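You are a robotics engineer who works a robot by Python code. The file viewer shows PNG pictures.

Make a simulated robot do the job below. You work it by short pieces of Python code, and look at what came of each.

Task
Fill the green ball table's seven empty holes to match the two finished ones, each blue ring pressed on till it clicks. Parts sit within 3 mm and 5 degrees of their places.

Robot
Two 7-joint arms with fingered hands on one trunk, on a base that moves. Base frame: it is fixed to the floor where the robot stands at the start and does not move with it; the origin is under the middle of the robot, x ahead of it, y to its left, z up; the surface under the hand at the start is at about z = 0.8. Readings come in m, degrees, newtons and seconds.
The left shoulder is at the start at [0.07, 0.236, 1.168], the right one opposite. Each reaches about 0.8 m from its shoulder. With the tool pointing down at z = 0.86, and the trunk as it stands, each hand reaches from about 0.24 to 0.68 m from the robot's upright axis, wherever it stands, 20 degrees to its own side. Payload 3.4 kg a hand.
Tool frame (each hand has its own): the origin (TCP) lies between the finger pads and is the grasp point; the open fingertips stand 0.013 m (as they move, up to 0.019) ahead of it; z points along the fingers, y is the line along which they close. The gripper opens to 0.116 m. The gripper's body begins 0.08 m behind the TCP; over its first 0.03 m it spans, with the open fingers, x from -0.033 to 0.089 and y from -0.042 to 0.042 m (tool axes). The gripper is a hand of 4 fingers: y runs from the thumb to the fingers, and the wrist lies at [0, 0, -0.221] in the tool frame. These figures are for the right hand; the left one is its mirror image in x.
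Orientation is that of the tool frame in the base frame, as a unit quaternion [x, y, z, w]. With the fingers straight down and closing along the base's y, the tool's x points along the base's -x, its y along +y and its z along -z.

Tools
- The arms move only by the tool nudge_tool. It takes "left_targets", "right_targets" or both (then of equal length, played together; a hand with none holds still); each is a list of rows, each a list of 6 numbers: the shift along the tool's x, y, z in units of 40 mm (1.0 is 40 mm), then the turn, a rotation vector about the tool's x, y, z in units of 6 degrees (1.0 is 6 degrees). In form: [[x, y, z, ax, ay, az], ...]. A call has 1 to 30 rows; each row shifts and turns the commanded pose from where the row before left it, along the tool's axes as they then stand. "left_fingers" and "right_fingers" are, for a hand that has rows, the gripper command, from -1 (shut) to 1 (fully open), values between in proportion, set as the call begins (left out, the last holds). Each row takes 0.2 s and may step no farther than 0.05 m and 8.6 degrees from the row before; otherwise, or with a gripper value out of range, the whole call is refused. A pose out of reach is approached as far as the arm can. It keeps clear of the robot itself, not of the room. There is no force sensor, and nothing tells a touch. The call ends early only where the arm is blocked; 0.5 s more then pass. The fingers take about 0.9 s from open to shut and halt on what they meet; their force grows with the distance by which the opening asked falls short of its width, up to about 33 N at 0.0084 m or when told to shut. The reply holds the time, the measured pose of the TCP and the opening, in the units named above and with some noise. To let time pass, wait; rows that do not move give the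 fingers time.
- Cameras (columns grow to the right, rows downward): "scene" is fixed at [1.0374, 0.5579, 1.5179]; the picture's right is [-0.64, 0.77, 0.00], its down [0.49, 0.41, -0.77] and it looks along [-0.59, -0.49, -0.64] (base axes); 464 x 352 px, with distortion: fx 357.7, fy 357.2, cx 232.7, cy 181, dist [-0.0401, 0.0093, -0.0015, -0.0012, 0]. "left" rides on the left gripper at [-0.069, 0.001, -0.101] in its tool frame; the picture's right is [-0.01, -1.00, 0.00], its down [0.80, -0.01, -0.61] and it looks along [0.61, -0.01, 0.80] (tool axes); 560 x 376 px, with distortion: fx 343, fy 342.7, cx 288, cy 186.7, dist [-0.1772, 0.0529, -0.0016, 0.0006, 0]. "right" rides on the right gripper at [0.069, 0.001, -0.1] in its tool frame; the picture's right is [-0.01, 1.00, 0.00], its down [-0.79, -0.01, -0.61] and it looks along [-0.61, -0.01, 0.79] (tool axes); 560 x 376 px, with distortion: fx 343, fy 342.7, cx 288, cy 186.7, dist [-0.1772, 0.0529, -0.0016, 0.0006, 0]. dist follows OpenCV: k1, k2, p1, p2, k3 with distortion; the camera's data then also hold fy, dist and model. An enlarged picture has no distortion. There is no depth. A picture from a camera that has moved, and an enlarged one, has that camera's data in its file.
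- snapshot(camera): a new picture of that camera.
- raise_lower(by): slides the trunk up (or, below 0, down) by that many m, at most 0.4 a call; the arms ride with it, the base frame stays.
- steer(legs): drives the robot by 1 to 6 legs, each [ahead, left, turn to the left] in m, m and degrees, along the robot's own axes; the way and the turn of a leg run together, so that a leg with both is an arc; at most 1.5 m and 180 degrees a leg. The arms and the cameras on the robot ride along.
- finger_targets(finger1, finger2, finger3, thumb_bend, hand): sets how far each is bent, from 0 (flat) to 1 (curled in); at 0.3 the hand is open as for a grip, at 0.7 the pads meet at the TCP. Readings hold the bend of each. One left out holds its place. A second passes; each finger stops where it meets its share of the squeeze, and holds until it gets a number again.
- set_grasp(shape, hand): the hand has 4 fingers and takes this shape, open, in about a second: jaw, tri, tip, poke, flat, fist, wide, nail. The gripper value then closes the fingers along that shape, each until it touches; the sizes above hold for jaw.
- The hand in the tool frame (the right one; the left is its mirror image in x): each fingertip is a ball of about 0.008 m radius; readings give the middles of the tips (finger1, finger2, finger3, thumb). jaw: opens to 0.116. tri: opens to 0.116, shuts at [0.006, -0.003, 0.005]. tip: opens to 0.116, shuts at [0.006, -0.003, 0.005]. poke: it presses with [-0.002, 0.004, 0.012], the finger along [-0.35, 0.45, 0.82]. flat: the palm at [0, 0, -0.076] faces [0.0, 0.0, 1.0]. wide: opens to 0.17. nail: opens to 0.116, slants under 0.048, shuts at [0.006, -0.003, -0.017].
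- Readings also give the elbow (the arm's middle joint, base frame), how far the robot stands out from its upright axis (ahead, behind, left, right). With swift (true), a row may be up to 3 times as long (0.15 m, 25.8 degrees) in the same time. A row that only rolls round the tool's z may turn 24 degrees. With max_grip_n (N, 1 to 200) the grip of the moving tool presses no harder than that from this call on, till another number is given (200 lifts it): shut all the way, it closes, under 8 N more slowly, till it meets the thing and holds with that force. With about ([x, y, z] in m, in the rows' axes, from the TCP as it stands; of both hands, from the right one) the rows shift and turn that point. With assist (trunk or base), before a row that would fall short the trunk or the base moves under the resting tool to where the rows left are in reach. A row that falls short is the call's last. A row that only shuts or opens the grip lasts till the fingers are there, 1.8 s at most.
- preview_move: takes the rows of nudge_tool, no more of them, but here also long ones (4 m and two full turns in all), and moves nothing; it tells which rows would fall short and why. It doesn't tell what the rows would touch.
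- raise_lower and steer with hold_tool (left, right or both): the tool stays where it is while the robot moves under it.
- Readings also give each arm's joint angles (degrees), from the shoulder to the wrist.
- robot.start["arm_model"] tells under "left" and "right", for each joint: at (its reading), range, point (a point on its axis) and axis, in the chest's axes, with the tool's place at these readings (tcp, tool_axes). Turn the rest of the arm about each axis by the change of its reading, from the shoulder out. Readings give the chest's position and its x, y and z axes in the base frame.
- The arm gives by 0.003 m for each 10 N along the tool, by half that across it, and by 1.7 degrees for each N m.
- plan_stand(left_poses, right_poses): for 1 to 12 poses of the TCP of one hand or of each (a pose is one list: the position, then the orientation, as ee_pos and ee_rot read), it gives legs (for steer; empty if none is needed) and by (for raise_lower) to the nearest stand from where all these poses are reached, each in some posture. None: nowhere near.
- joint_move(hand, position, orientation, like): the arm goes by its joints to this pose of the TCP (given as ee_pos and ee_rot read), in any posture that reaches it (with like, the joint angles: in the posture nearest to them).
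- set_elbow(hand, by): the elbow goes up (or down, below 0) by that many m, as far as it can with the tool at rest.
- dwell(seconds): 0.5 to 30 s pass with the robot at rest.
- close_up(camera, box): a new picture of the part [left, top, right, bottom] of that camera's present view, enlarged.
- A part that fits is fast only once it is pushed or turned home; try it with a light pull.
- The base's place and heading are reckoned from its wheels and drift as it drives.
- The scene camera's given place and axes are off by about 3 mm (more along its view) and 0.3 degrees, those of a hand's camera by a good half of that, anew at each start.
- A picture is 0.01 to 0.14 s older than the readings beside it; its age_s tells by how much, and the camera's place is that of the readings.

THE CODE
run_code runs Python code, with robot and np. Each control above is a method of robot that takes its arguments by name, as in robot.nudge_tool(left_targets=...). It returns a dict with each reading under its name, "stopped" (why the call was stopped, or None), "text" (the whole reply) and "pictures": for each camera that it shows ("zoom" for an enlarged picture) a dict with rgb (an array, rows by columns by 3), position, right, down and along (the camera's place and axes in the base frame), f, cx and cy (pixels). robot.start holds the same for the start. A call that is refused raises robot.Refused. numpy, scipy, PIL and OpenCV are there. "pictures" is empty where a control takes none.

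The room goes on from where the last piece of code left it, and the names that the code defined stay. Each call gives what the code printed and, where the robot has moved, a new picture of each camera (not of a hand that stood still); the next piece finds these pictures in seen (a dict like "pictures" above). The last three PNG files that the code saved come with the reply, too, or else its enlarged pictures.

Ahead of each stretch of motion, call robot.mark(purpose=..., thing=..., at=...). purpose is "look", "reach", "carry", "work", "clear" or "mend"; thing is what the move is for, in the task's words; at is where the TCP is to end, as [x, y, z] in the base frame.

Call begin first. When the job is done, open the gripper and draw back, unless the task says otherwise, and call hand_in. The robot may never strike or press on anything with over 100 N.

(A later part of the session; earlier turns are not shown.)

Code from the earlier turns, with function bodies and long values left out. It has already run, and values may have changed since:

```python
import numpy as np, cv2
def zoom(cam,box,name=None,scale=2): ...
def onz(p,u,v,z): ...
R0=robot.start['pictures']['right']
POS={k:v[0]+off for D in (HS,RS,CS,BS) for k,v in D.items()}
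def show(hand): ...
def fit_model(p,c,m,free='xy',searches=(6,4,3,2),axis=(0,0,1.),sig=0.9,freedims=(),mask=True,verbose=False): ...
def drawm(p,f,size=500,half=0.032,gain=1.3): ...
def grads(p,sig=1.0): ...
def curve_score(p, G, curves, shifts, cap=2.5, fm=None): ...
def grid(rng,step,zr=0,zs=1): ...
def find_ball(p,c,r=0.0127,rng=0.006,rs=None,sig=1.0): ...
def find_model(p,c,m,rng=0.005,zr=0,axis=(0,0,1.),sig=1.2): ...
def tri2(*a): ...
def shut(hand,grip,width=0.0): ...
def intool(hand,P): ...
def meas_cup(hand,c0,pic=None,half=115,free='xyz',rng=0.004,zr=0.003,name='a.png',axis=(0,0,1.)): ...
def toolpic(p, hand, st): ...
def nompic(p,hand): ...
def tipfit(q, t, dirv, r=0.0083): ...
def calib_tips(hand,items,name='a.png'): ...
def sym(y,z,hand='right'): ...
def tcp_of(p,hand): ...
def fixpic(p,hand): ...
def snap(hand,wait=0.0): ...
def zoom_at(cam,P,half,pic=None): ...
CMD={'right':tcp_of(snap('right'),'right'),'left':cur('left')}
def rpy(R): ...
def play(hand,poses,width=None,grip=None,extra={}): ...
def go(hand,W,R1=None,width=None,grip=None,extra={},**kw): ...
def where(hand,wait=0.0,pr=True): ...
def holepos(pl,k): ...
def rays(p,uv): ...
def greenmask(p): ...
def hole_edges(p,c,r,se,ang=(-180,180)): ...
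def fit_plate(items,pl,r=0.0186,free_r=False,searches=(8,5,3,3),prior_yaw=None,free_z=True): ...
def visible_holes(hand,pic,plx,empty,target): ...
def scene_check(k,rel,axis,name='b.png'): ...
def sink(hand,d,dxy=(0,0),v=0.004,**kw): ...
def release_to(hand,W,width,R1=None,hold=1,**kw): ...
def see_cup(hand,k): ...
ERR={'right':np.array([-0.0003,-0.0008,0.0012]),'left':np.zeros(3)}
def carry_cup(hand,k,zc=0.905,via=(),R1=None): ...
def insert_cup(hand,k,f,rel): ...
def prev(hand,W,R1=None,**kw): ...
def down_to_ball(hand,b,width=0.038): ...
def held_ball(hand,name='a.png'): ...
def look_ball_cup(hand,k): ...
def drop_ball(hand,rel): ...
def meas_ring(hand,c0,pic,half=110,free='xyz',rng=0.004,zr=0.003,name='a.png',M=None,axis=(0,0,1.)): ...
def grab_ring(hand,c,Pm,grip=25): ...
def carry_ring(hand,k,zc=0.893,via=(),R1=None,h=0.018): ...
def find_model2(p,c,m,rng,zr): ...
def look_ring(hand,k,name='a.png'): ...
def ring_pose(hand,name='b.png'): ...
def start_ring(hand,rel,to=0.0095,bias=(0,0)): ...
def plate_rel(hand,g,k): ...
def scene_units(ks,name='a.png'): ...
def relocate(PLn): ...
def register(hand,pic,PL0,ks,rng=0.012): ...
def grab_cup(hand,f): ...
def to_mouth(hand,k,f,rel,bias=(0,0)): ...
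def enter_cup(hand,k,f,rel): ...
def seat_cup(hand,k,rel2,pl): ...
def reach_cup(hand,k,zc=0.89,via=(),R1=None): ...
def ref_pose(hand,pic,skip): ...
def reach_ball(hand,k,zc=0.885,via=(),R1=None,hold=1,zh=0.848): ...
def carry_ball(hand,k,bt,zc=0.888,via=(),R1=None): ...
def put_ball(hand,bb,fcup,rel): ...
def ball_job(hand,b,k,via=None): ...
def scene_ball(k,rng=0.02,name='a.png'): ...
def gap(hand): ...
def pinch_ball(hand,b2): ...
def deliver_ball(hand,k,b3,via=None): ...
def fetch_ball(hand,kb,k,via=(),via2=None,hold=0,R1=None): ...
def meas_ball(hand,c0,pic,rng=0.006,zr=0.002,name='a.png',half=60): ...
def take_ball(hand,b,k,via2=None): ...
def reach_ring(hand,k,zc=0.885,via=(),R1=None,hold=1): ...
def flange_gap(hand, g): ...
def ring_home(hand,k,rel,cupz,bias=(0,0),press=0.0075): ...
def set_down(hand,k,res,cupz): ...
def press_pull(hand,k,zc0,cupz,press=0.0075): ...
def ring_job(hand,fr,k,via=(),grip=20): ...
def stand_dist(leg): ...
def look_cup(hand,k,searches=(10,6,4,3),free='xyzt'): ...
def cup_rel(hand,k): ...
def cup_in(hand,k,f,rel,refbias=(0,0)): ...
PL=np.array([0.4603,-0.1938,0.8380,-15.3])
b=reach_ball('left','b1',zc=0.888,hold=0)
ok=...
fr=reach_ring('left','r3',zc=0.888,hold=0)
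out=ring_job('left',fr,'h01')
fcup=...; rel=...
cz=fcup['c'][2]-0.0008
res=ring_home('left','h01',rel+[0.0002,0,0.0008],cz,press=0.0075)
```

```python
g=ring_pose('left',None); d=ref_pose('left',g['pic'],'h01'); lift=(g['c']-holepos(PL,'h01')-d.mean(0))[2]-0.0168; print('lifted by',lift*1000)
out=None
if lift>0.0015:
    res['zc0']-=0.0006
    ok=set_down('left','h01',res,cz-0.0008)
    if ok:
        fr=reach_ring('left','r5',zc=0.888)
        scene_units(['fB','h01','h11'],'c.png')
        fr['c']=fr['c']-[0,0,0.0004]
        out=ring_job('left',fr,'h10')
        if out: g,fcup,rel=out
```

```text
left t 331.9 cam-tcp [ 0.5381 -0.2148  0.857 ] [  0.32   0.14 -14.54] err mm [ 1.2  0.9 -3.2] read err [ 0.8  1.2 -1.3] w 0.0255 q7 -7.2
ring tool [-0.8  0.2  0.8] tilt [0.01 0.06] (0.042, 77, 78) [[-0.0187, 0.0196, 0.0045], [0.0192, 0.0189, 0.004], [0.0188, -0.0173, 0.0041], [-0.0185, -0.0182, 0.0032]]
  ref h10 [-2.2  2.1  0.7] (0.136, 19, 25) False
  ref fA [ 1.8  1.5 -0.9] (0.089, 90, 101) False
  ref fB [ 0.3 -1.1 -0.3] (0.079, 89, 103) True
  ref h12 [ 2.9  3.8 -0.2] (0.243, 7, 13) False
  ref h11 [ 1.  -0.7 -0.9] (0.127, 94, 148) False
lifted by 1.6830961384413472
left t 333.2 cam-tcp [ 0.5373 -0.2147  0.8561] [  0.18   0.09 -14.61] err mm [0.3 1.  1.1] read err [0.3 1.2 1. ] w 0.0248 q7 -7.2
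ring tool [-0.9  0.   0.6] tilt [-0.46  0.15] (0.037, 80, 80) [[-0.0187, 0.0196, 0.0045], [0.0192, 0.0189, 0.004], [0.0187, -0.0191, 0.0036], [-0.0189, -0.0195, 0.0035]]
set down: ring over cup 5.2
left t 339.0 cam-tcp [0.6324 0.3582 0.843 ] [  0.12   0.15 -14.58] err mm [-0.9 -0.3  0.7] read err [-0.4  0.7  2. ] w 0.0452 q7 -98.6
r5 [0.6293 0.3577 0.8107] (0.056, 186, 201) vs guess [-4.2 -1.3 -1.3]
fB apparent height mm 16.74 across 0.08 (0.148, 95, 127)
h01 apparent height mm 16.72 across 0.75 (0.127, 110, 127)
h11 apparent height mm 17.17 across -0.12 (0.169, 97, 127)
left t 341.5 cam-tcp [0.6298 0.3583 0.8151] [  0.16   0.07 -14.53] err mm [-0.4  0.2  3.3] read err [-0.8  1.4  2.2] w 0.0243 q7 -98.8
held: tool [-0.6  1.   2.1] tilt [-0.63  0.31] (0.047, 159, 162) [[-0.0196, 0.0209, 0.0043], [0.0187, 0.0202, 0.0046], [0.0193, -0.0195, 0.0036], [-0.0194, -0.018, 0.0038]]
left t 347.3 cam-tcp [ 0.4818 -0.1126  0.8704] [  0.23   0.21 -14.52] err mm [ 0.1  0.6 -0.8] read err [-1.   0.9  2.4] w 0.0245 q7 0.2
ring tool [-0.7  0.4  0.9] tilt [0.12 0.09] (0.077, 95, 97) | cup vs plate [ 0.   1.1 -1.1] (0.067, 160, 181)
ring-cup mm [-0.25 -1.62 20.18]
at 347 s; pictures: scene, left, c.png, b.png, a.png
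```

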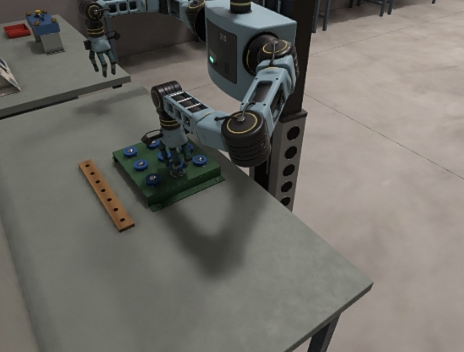

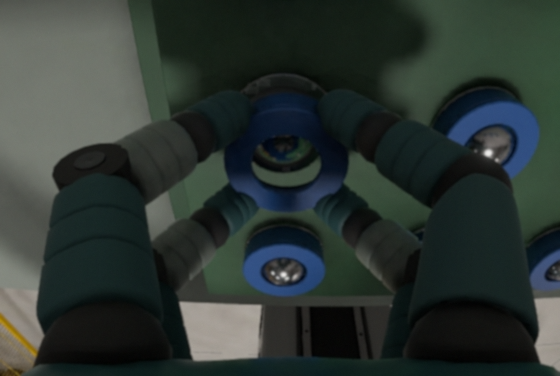

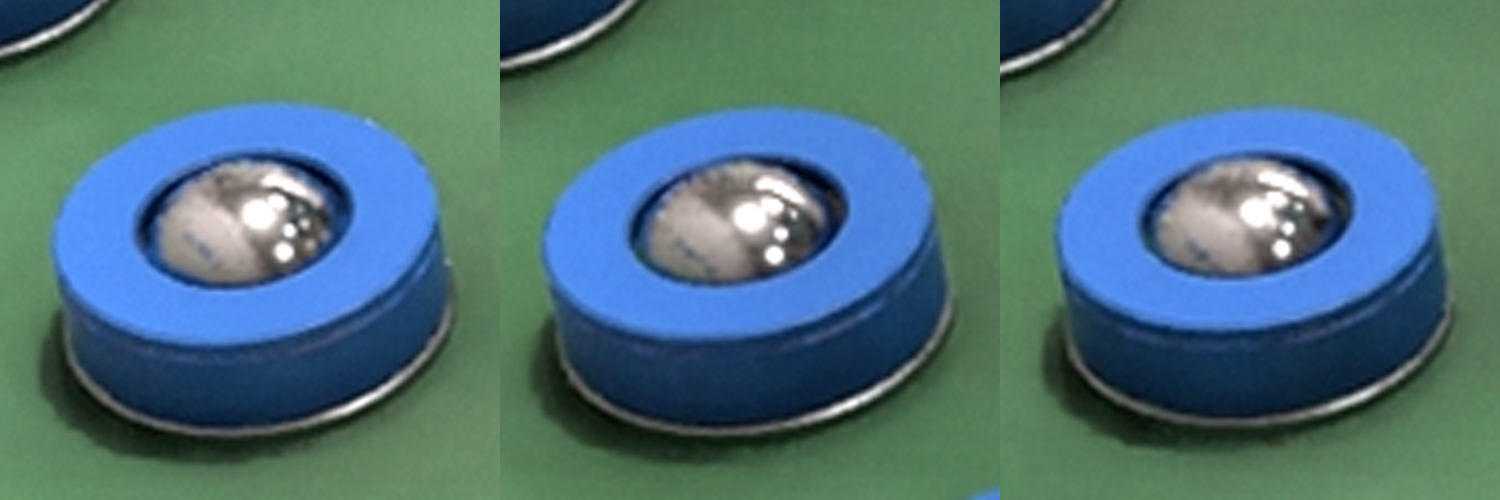

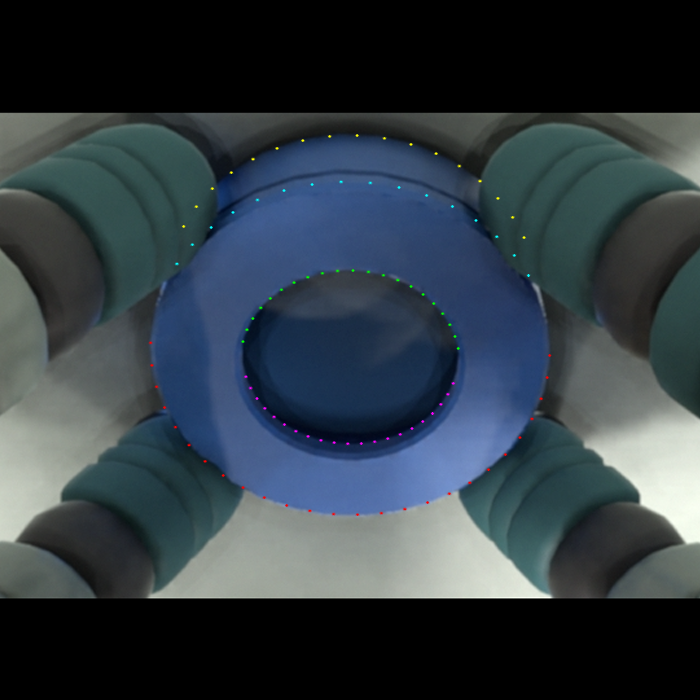

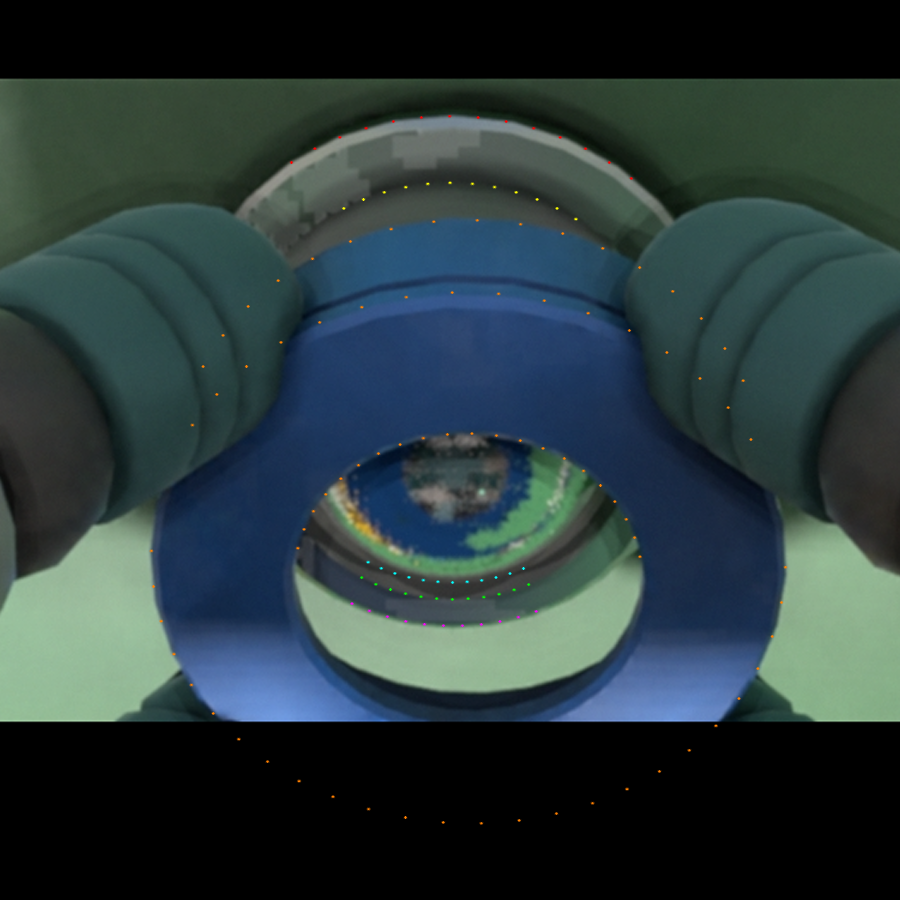

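```python
cz=fcup['c'][2]+0.0003
res=ring_home('left','h10',rel-[0,0,0.0003],cz,press=0.0075); print(res)
```

```text
left t 348.8 cam-tcp [ 0.4816 -0.1104  0.8597] [  0.25   0.09 -14.6 ] err mm [-0.3  1.1 -0.2] read err [ 0.2 -0.3  2.4] w 0.0239 q7 -0.2
ring tool [-0.9  0.1  0.9] tilt [ 0.29 -1.17] (0.053, 73, 76) [[-0.0191, 0.0185, 0.0042], [0.0188, 0.0185, 0.0044], [0.0198, -0.0165, 0.0038], [-0.019, -0.0186, 0.0037]]
started: ring over cup 9.1
left t 350.5 cam-tcp [ 0.4822 -0.1124  0.8543] [  0.09   0.07 -14.61] err mm [ 0.2 -0.8  6.2] read err [0.1 0.8 6.4] w 0.0239 q7 -0.7
ring tool [-1.2  0.3 -0.2] tilt [ 0.82 -0.16] (0.091, 83, 89) [[-0.0191, 0.0185, 0.0042], [0.0188, 0.0185, 0.0044], [0.0198, -0.0165, 0.0038], [-0.0191, -0.0167, 0.0034]]
pressed: ring over cup 4.8 flange gap 1.9
left t 352.0 cam-tcp [ 0.4816 -0.1101  0.8587] [  0.16   0.07 -14.59] err mm [-0.3  1.5 -0.3] read err [-1.1  1.  -0.4] w 0.0238 q7 -0.2
ring tool [-1.3  0.3  0.5] tilt [ 0.66 -0.08] (0.099, 79, 83) [[-0.0191, 0.0185, 0.0042], [0.0188, 0.0185, 0.0044], [0.0198, -0.0165, 0.0038], [-0.0191, -0.0167, 0.0034]]
pulled: ring over cup 8.5 flange gap 1.7
{'rise': np.float64(0.0036634940386365278), 'd1': np.float64(0.0019000000000000004), 'd2': np.float64(0.0017000000000000003), 'zc0': np.float64(0.851362640509598)}
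at 352 s; pictures: scene, left, a.png, c.png
```

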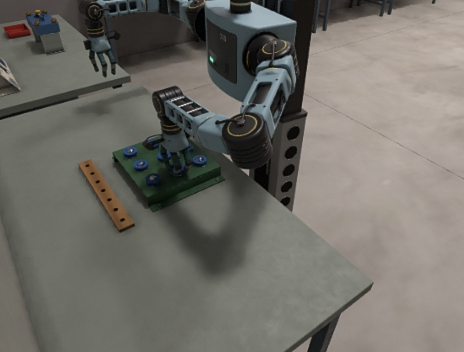

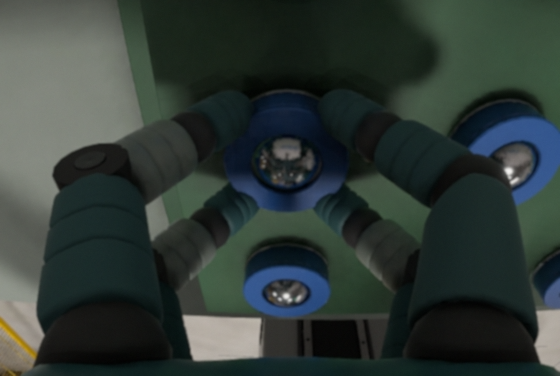

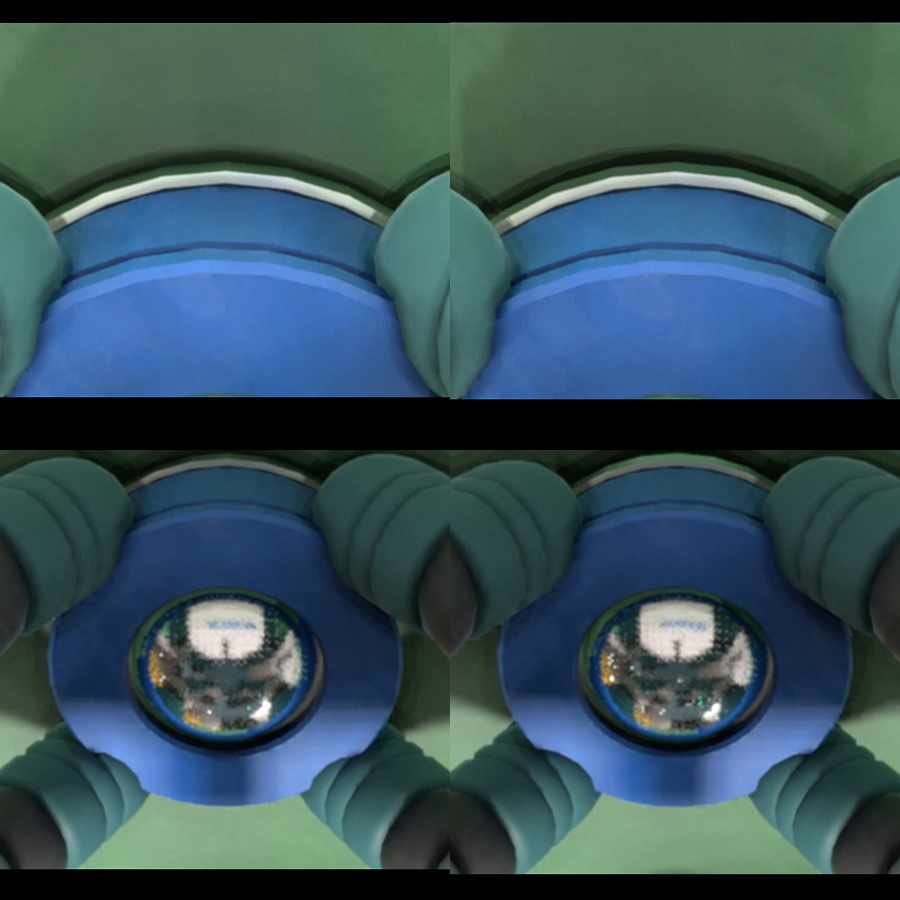

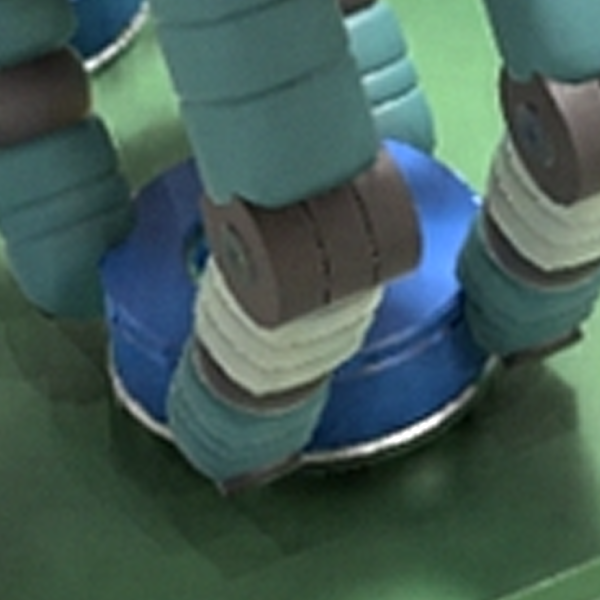

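```python
ok=set_down('left','h10',res,cz); assert ok
robot.mark(purpose='clear',thing='ball table',at=[0.56,0.28,0.97])
P=CMD['left'][0]
release_to('left',[np.r_[P[:2],.895],[0.52,-0.03,0.92]],0.046,rad=0.025,vmax=0.04,acc=0.012)
t=prev('left',[[0.57,0.1,0.95],[0.56,0.28,0.97]]); print(t)
if 'every row' in t: go('left',[[0.57,0.1,0.95],[0.56,0.28,0.97]],width=0.116,rad=0.08,vmax=0.045,acc=0.014)
scene_units(['fA','h12','h22','h01','h11','h21','fB','h10','h20'],'a.png')
z=zoom('scene',[70,110,240,240],'b.png')
```

```text
left t 353.5 cam-tcp [ 0.4829 -0.1115  0.855 ] [  0.12   0.02 -14.7 ] err mm [ 1.  -0.   0.7] read err [-0.6 -0.7  1.5] w 0.0238 q7 -0.2
ring tool [-1.   0.3  0.6] tilt [ 0.38 -0.13] (0.045, 78, 89) [[-0.0191, 0.0185, 0.0042], [0.0188, 0.0185, 0.0044], [0.0198, -0.0165, 0.0038], [-0.0191, -0.0167, 0.0034]]
set down: ring over cup 4.7
every row is in reach
fA apparent height mm 16.96 across 0.02 (0.2, 85, 127)
h12 apparent height mm 17.37 across 0.54 (0.17, 90, 127)
h22 apparent height mm 16.98 across -0.32 (0.135, 97, 127)
h01 apparent height mm 16.71 across 0.75 (0.136, 104, 127)
h11 apparent height mm 17.17 across -0.11 (0.152, 95, 127)
h21 apparent height mm 16.68 across 0.54 (0.164, 92, 127)
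fB apparent height mm 16.74 across 0.09 (0.131, 93, 127)
h10 apparent height mm 15.93 across 0.34 (0.121, 102, 127)
h20 apparent height mm 16.91 across 0.76 (0.14, 94, 127)
at 360 s; pictures: scene, left, a.png, b.png
```

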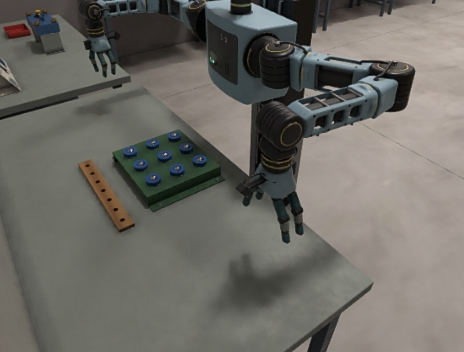

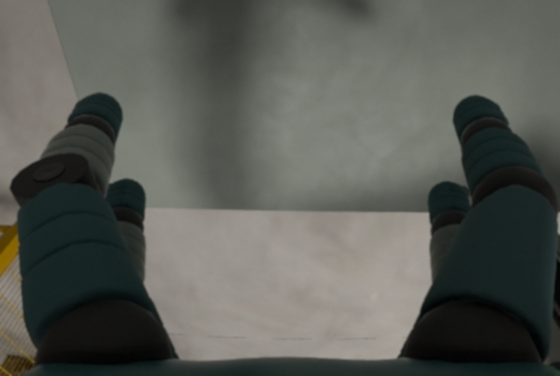

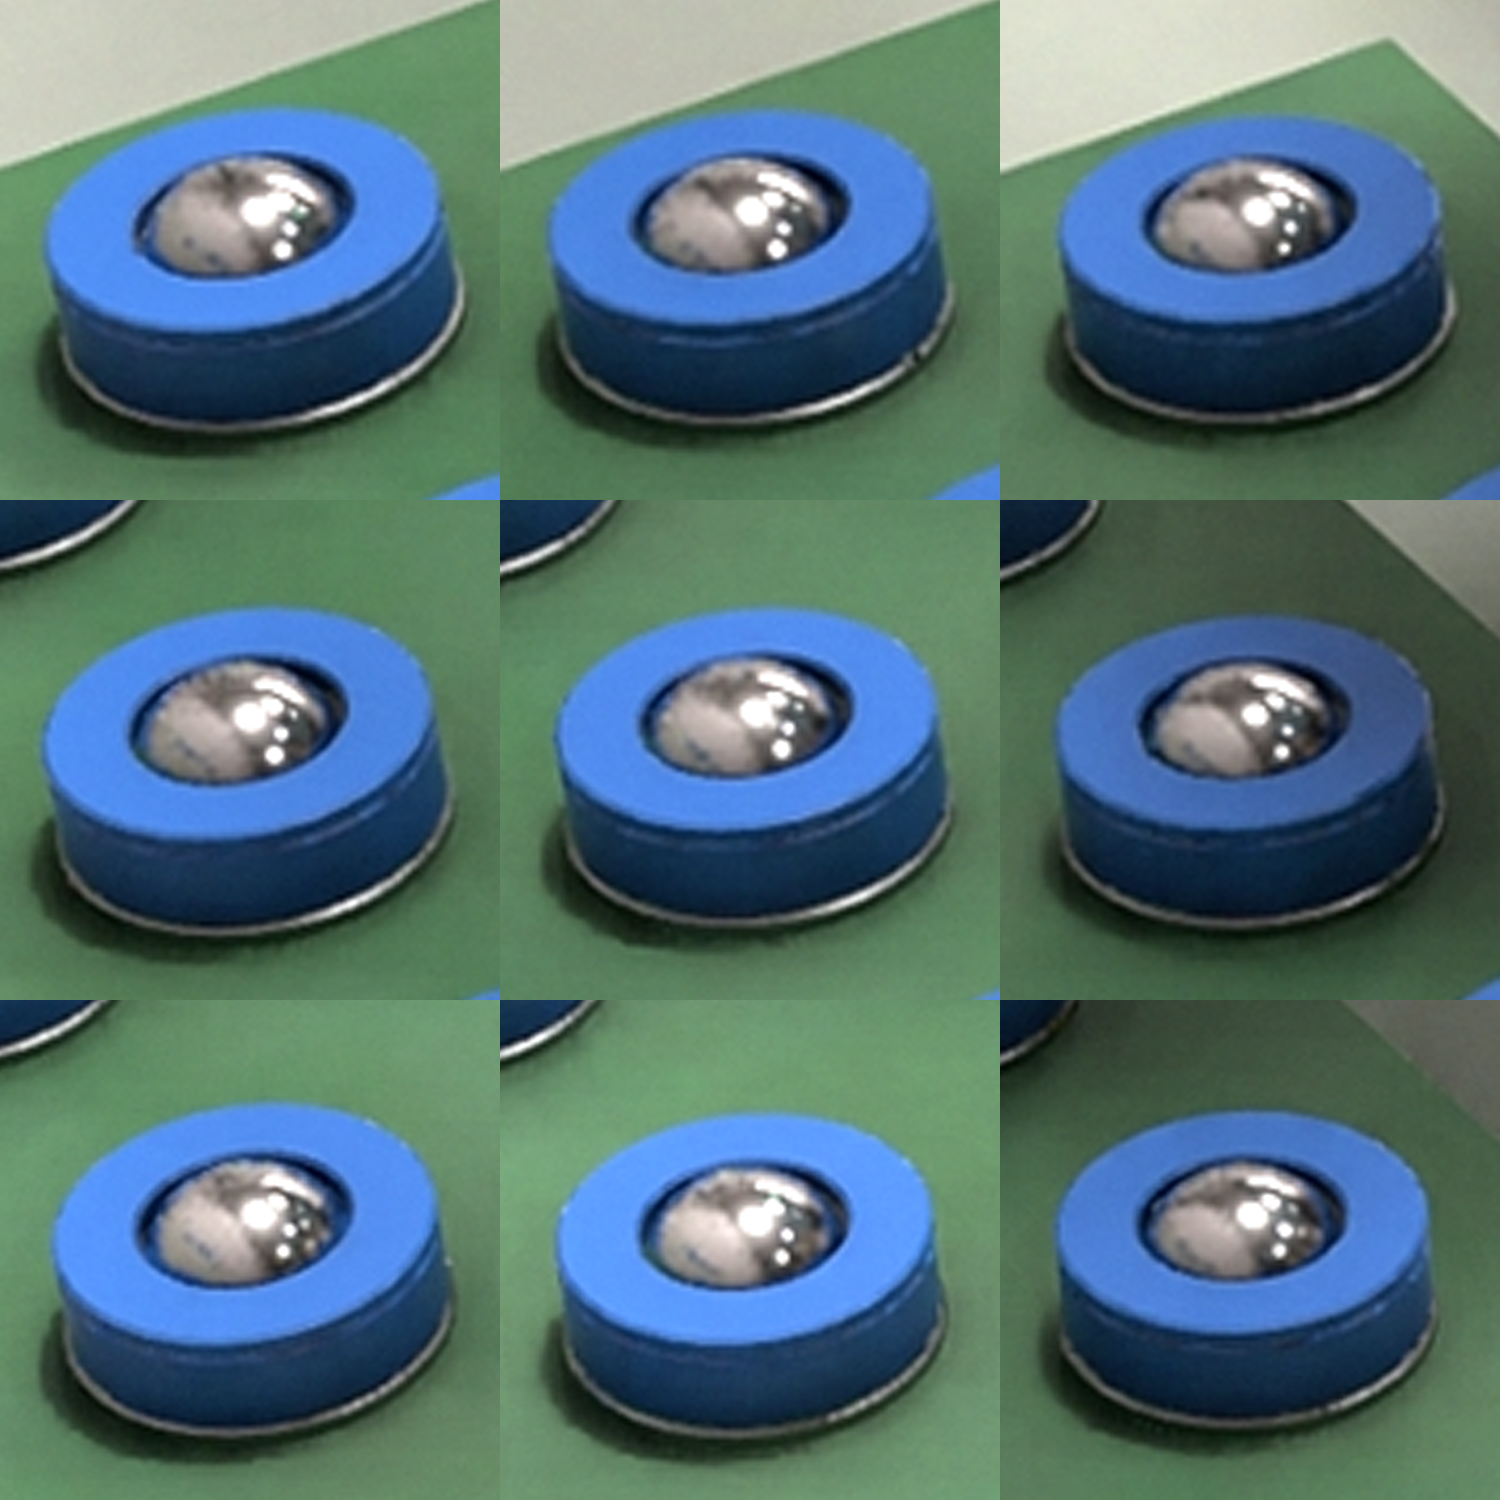

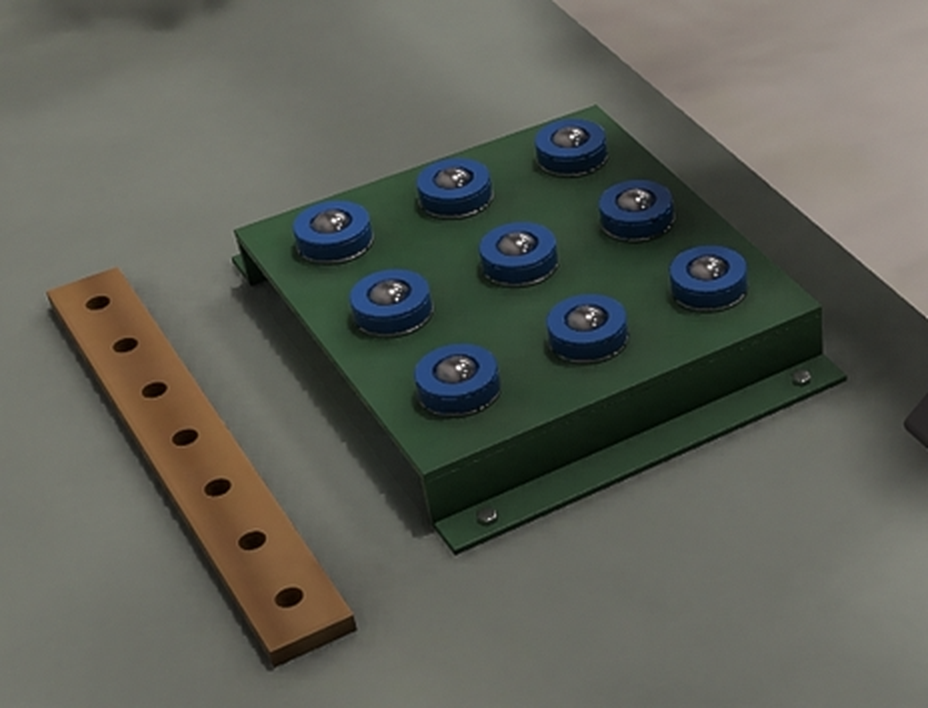

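Request:
hand_in()

```text
Handed in.
```

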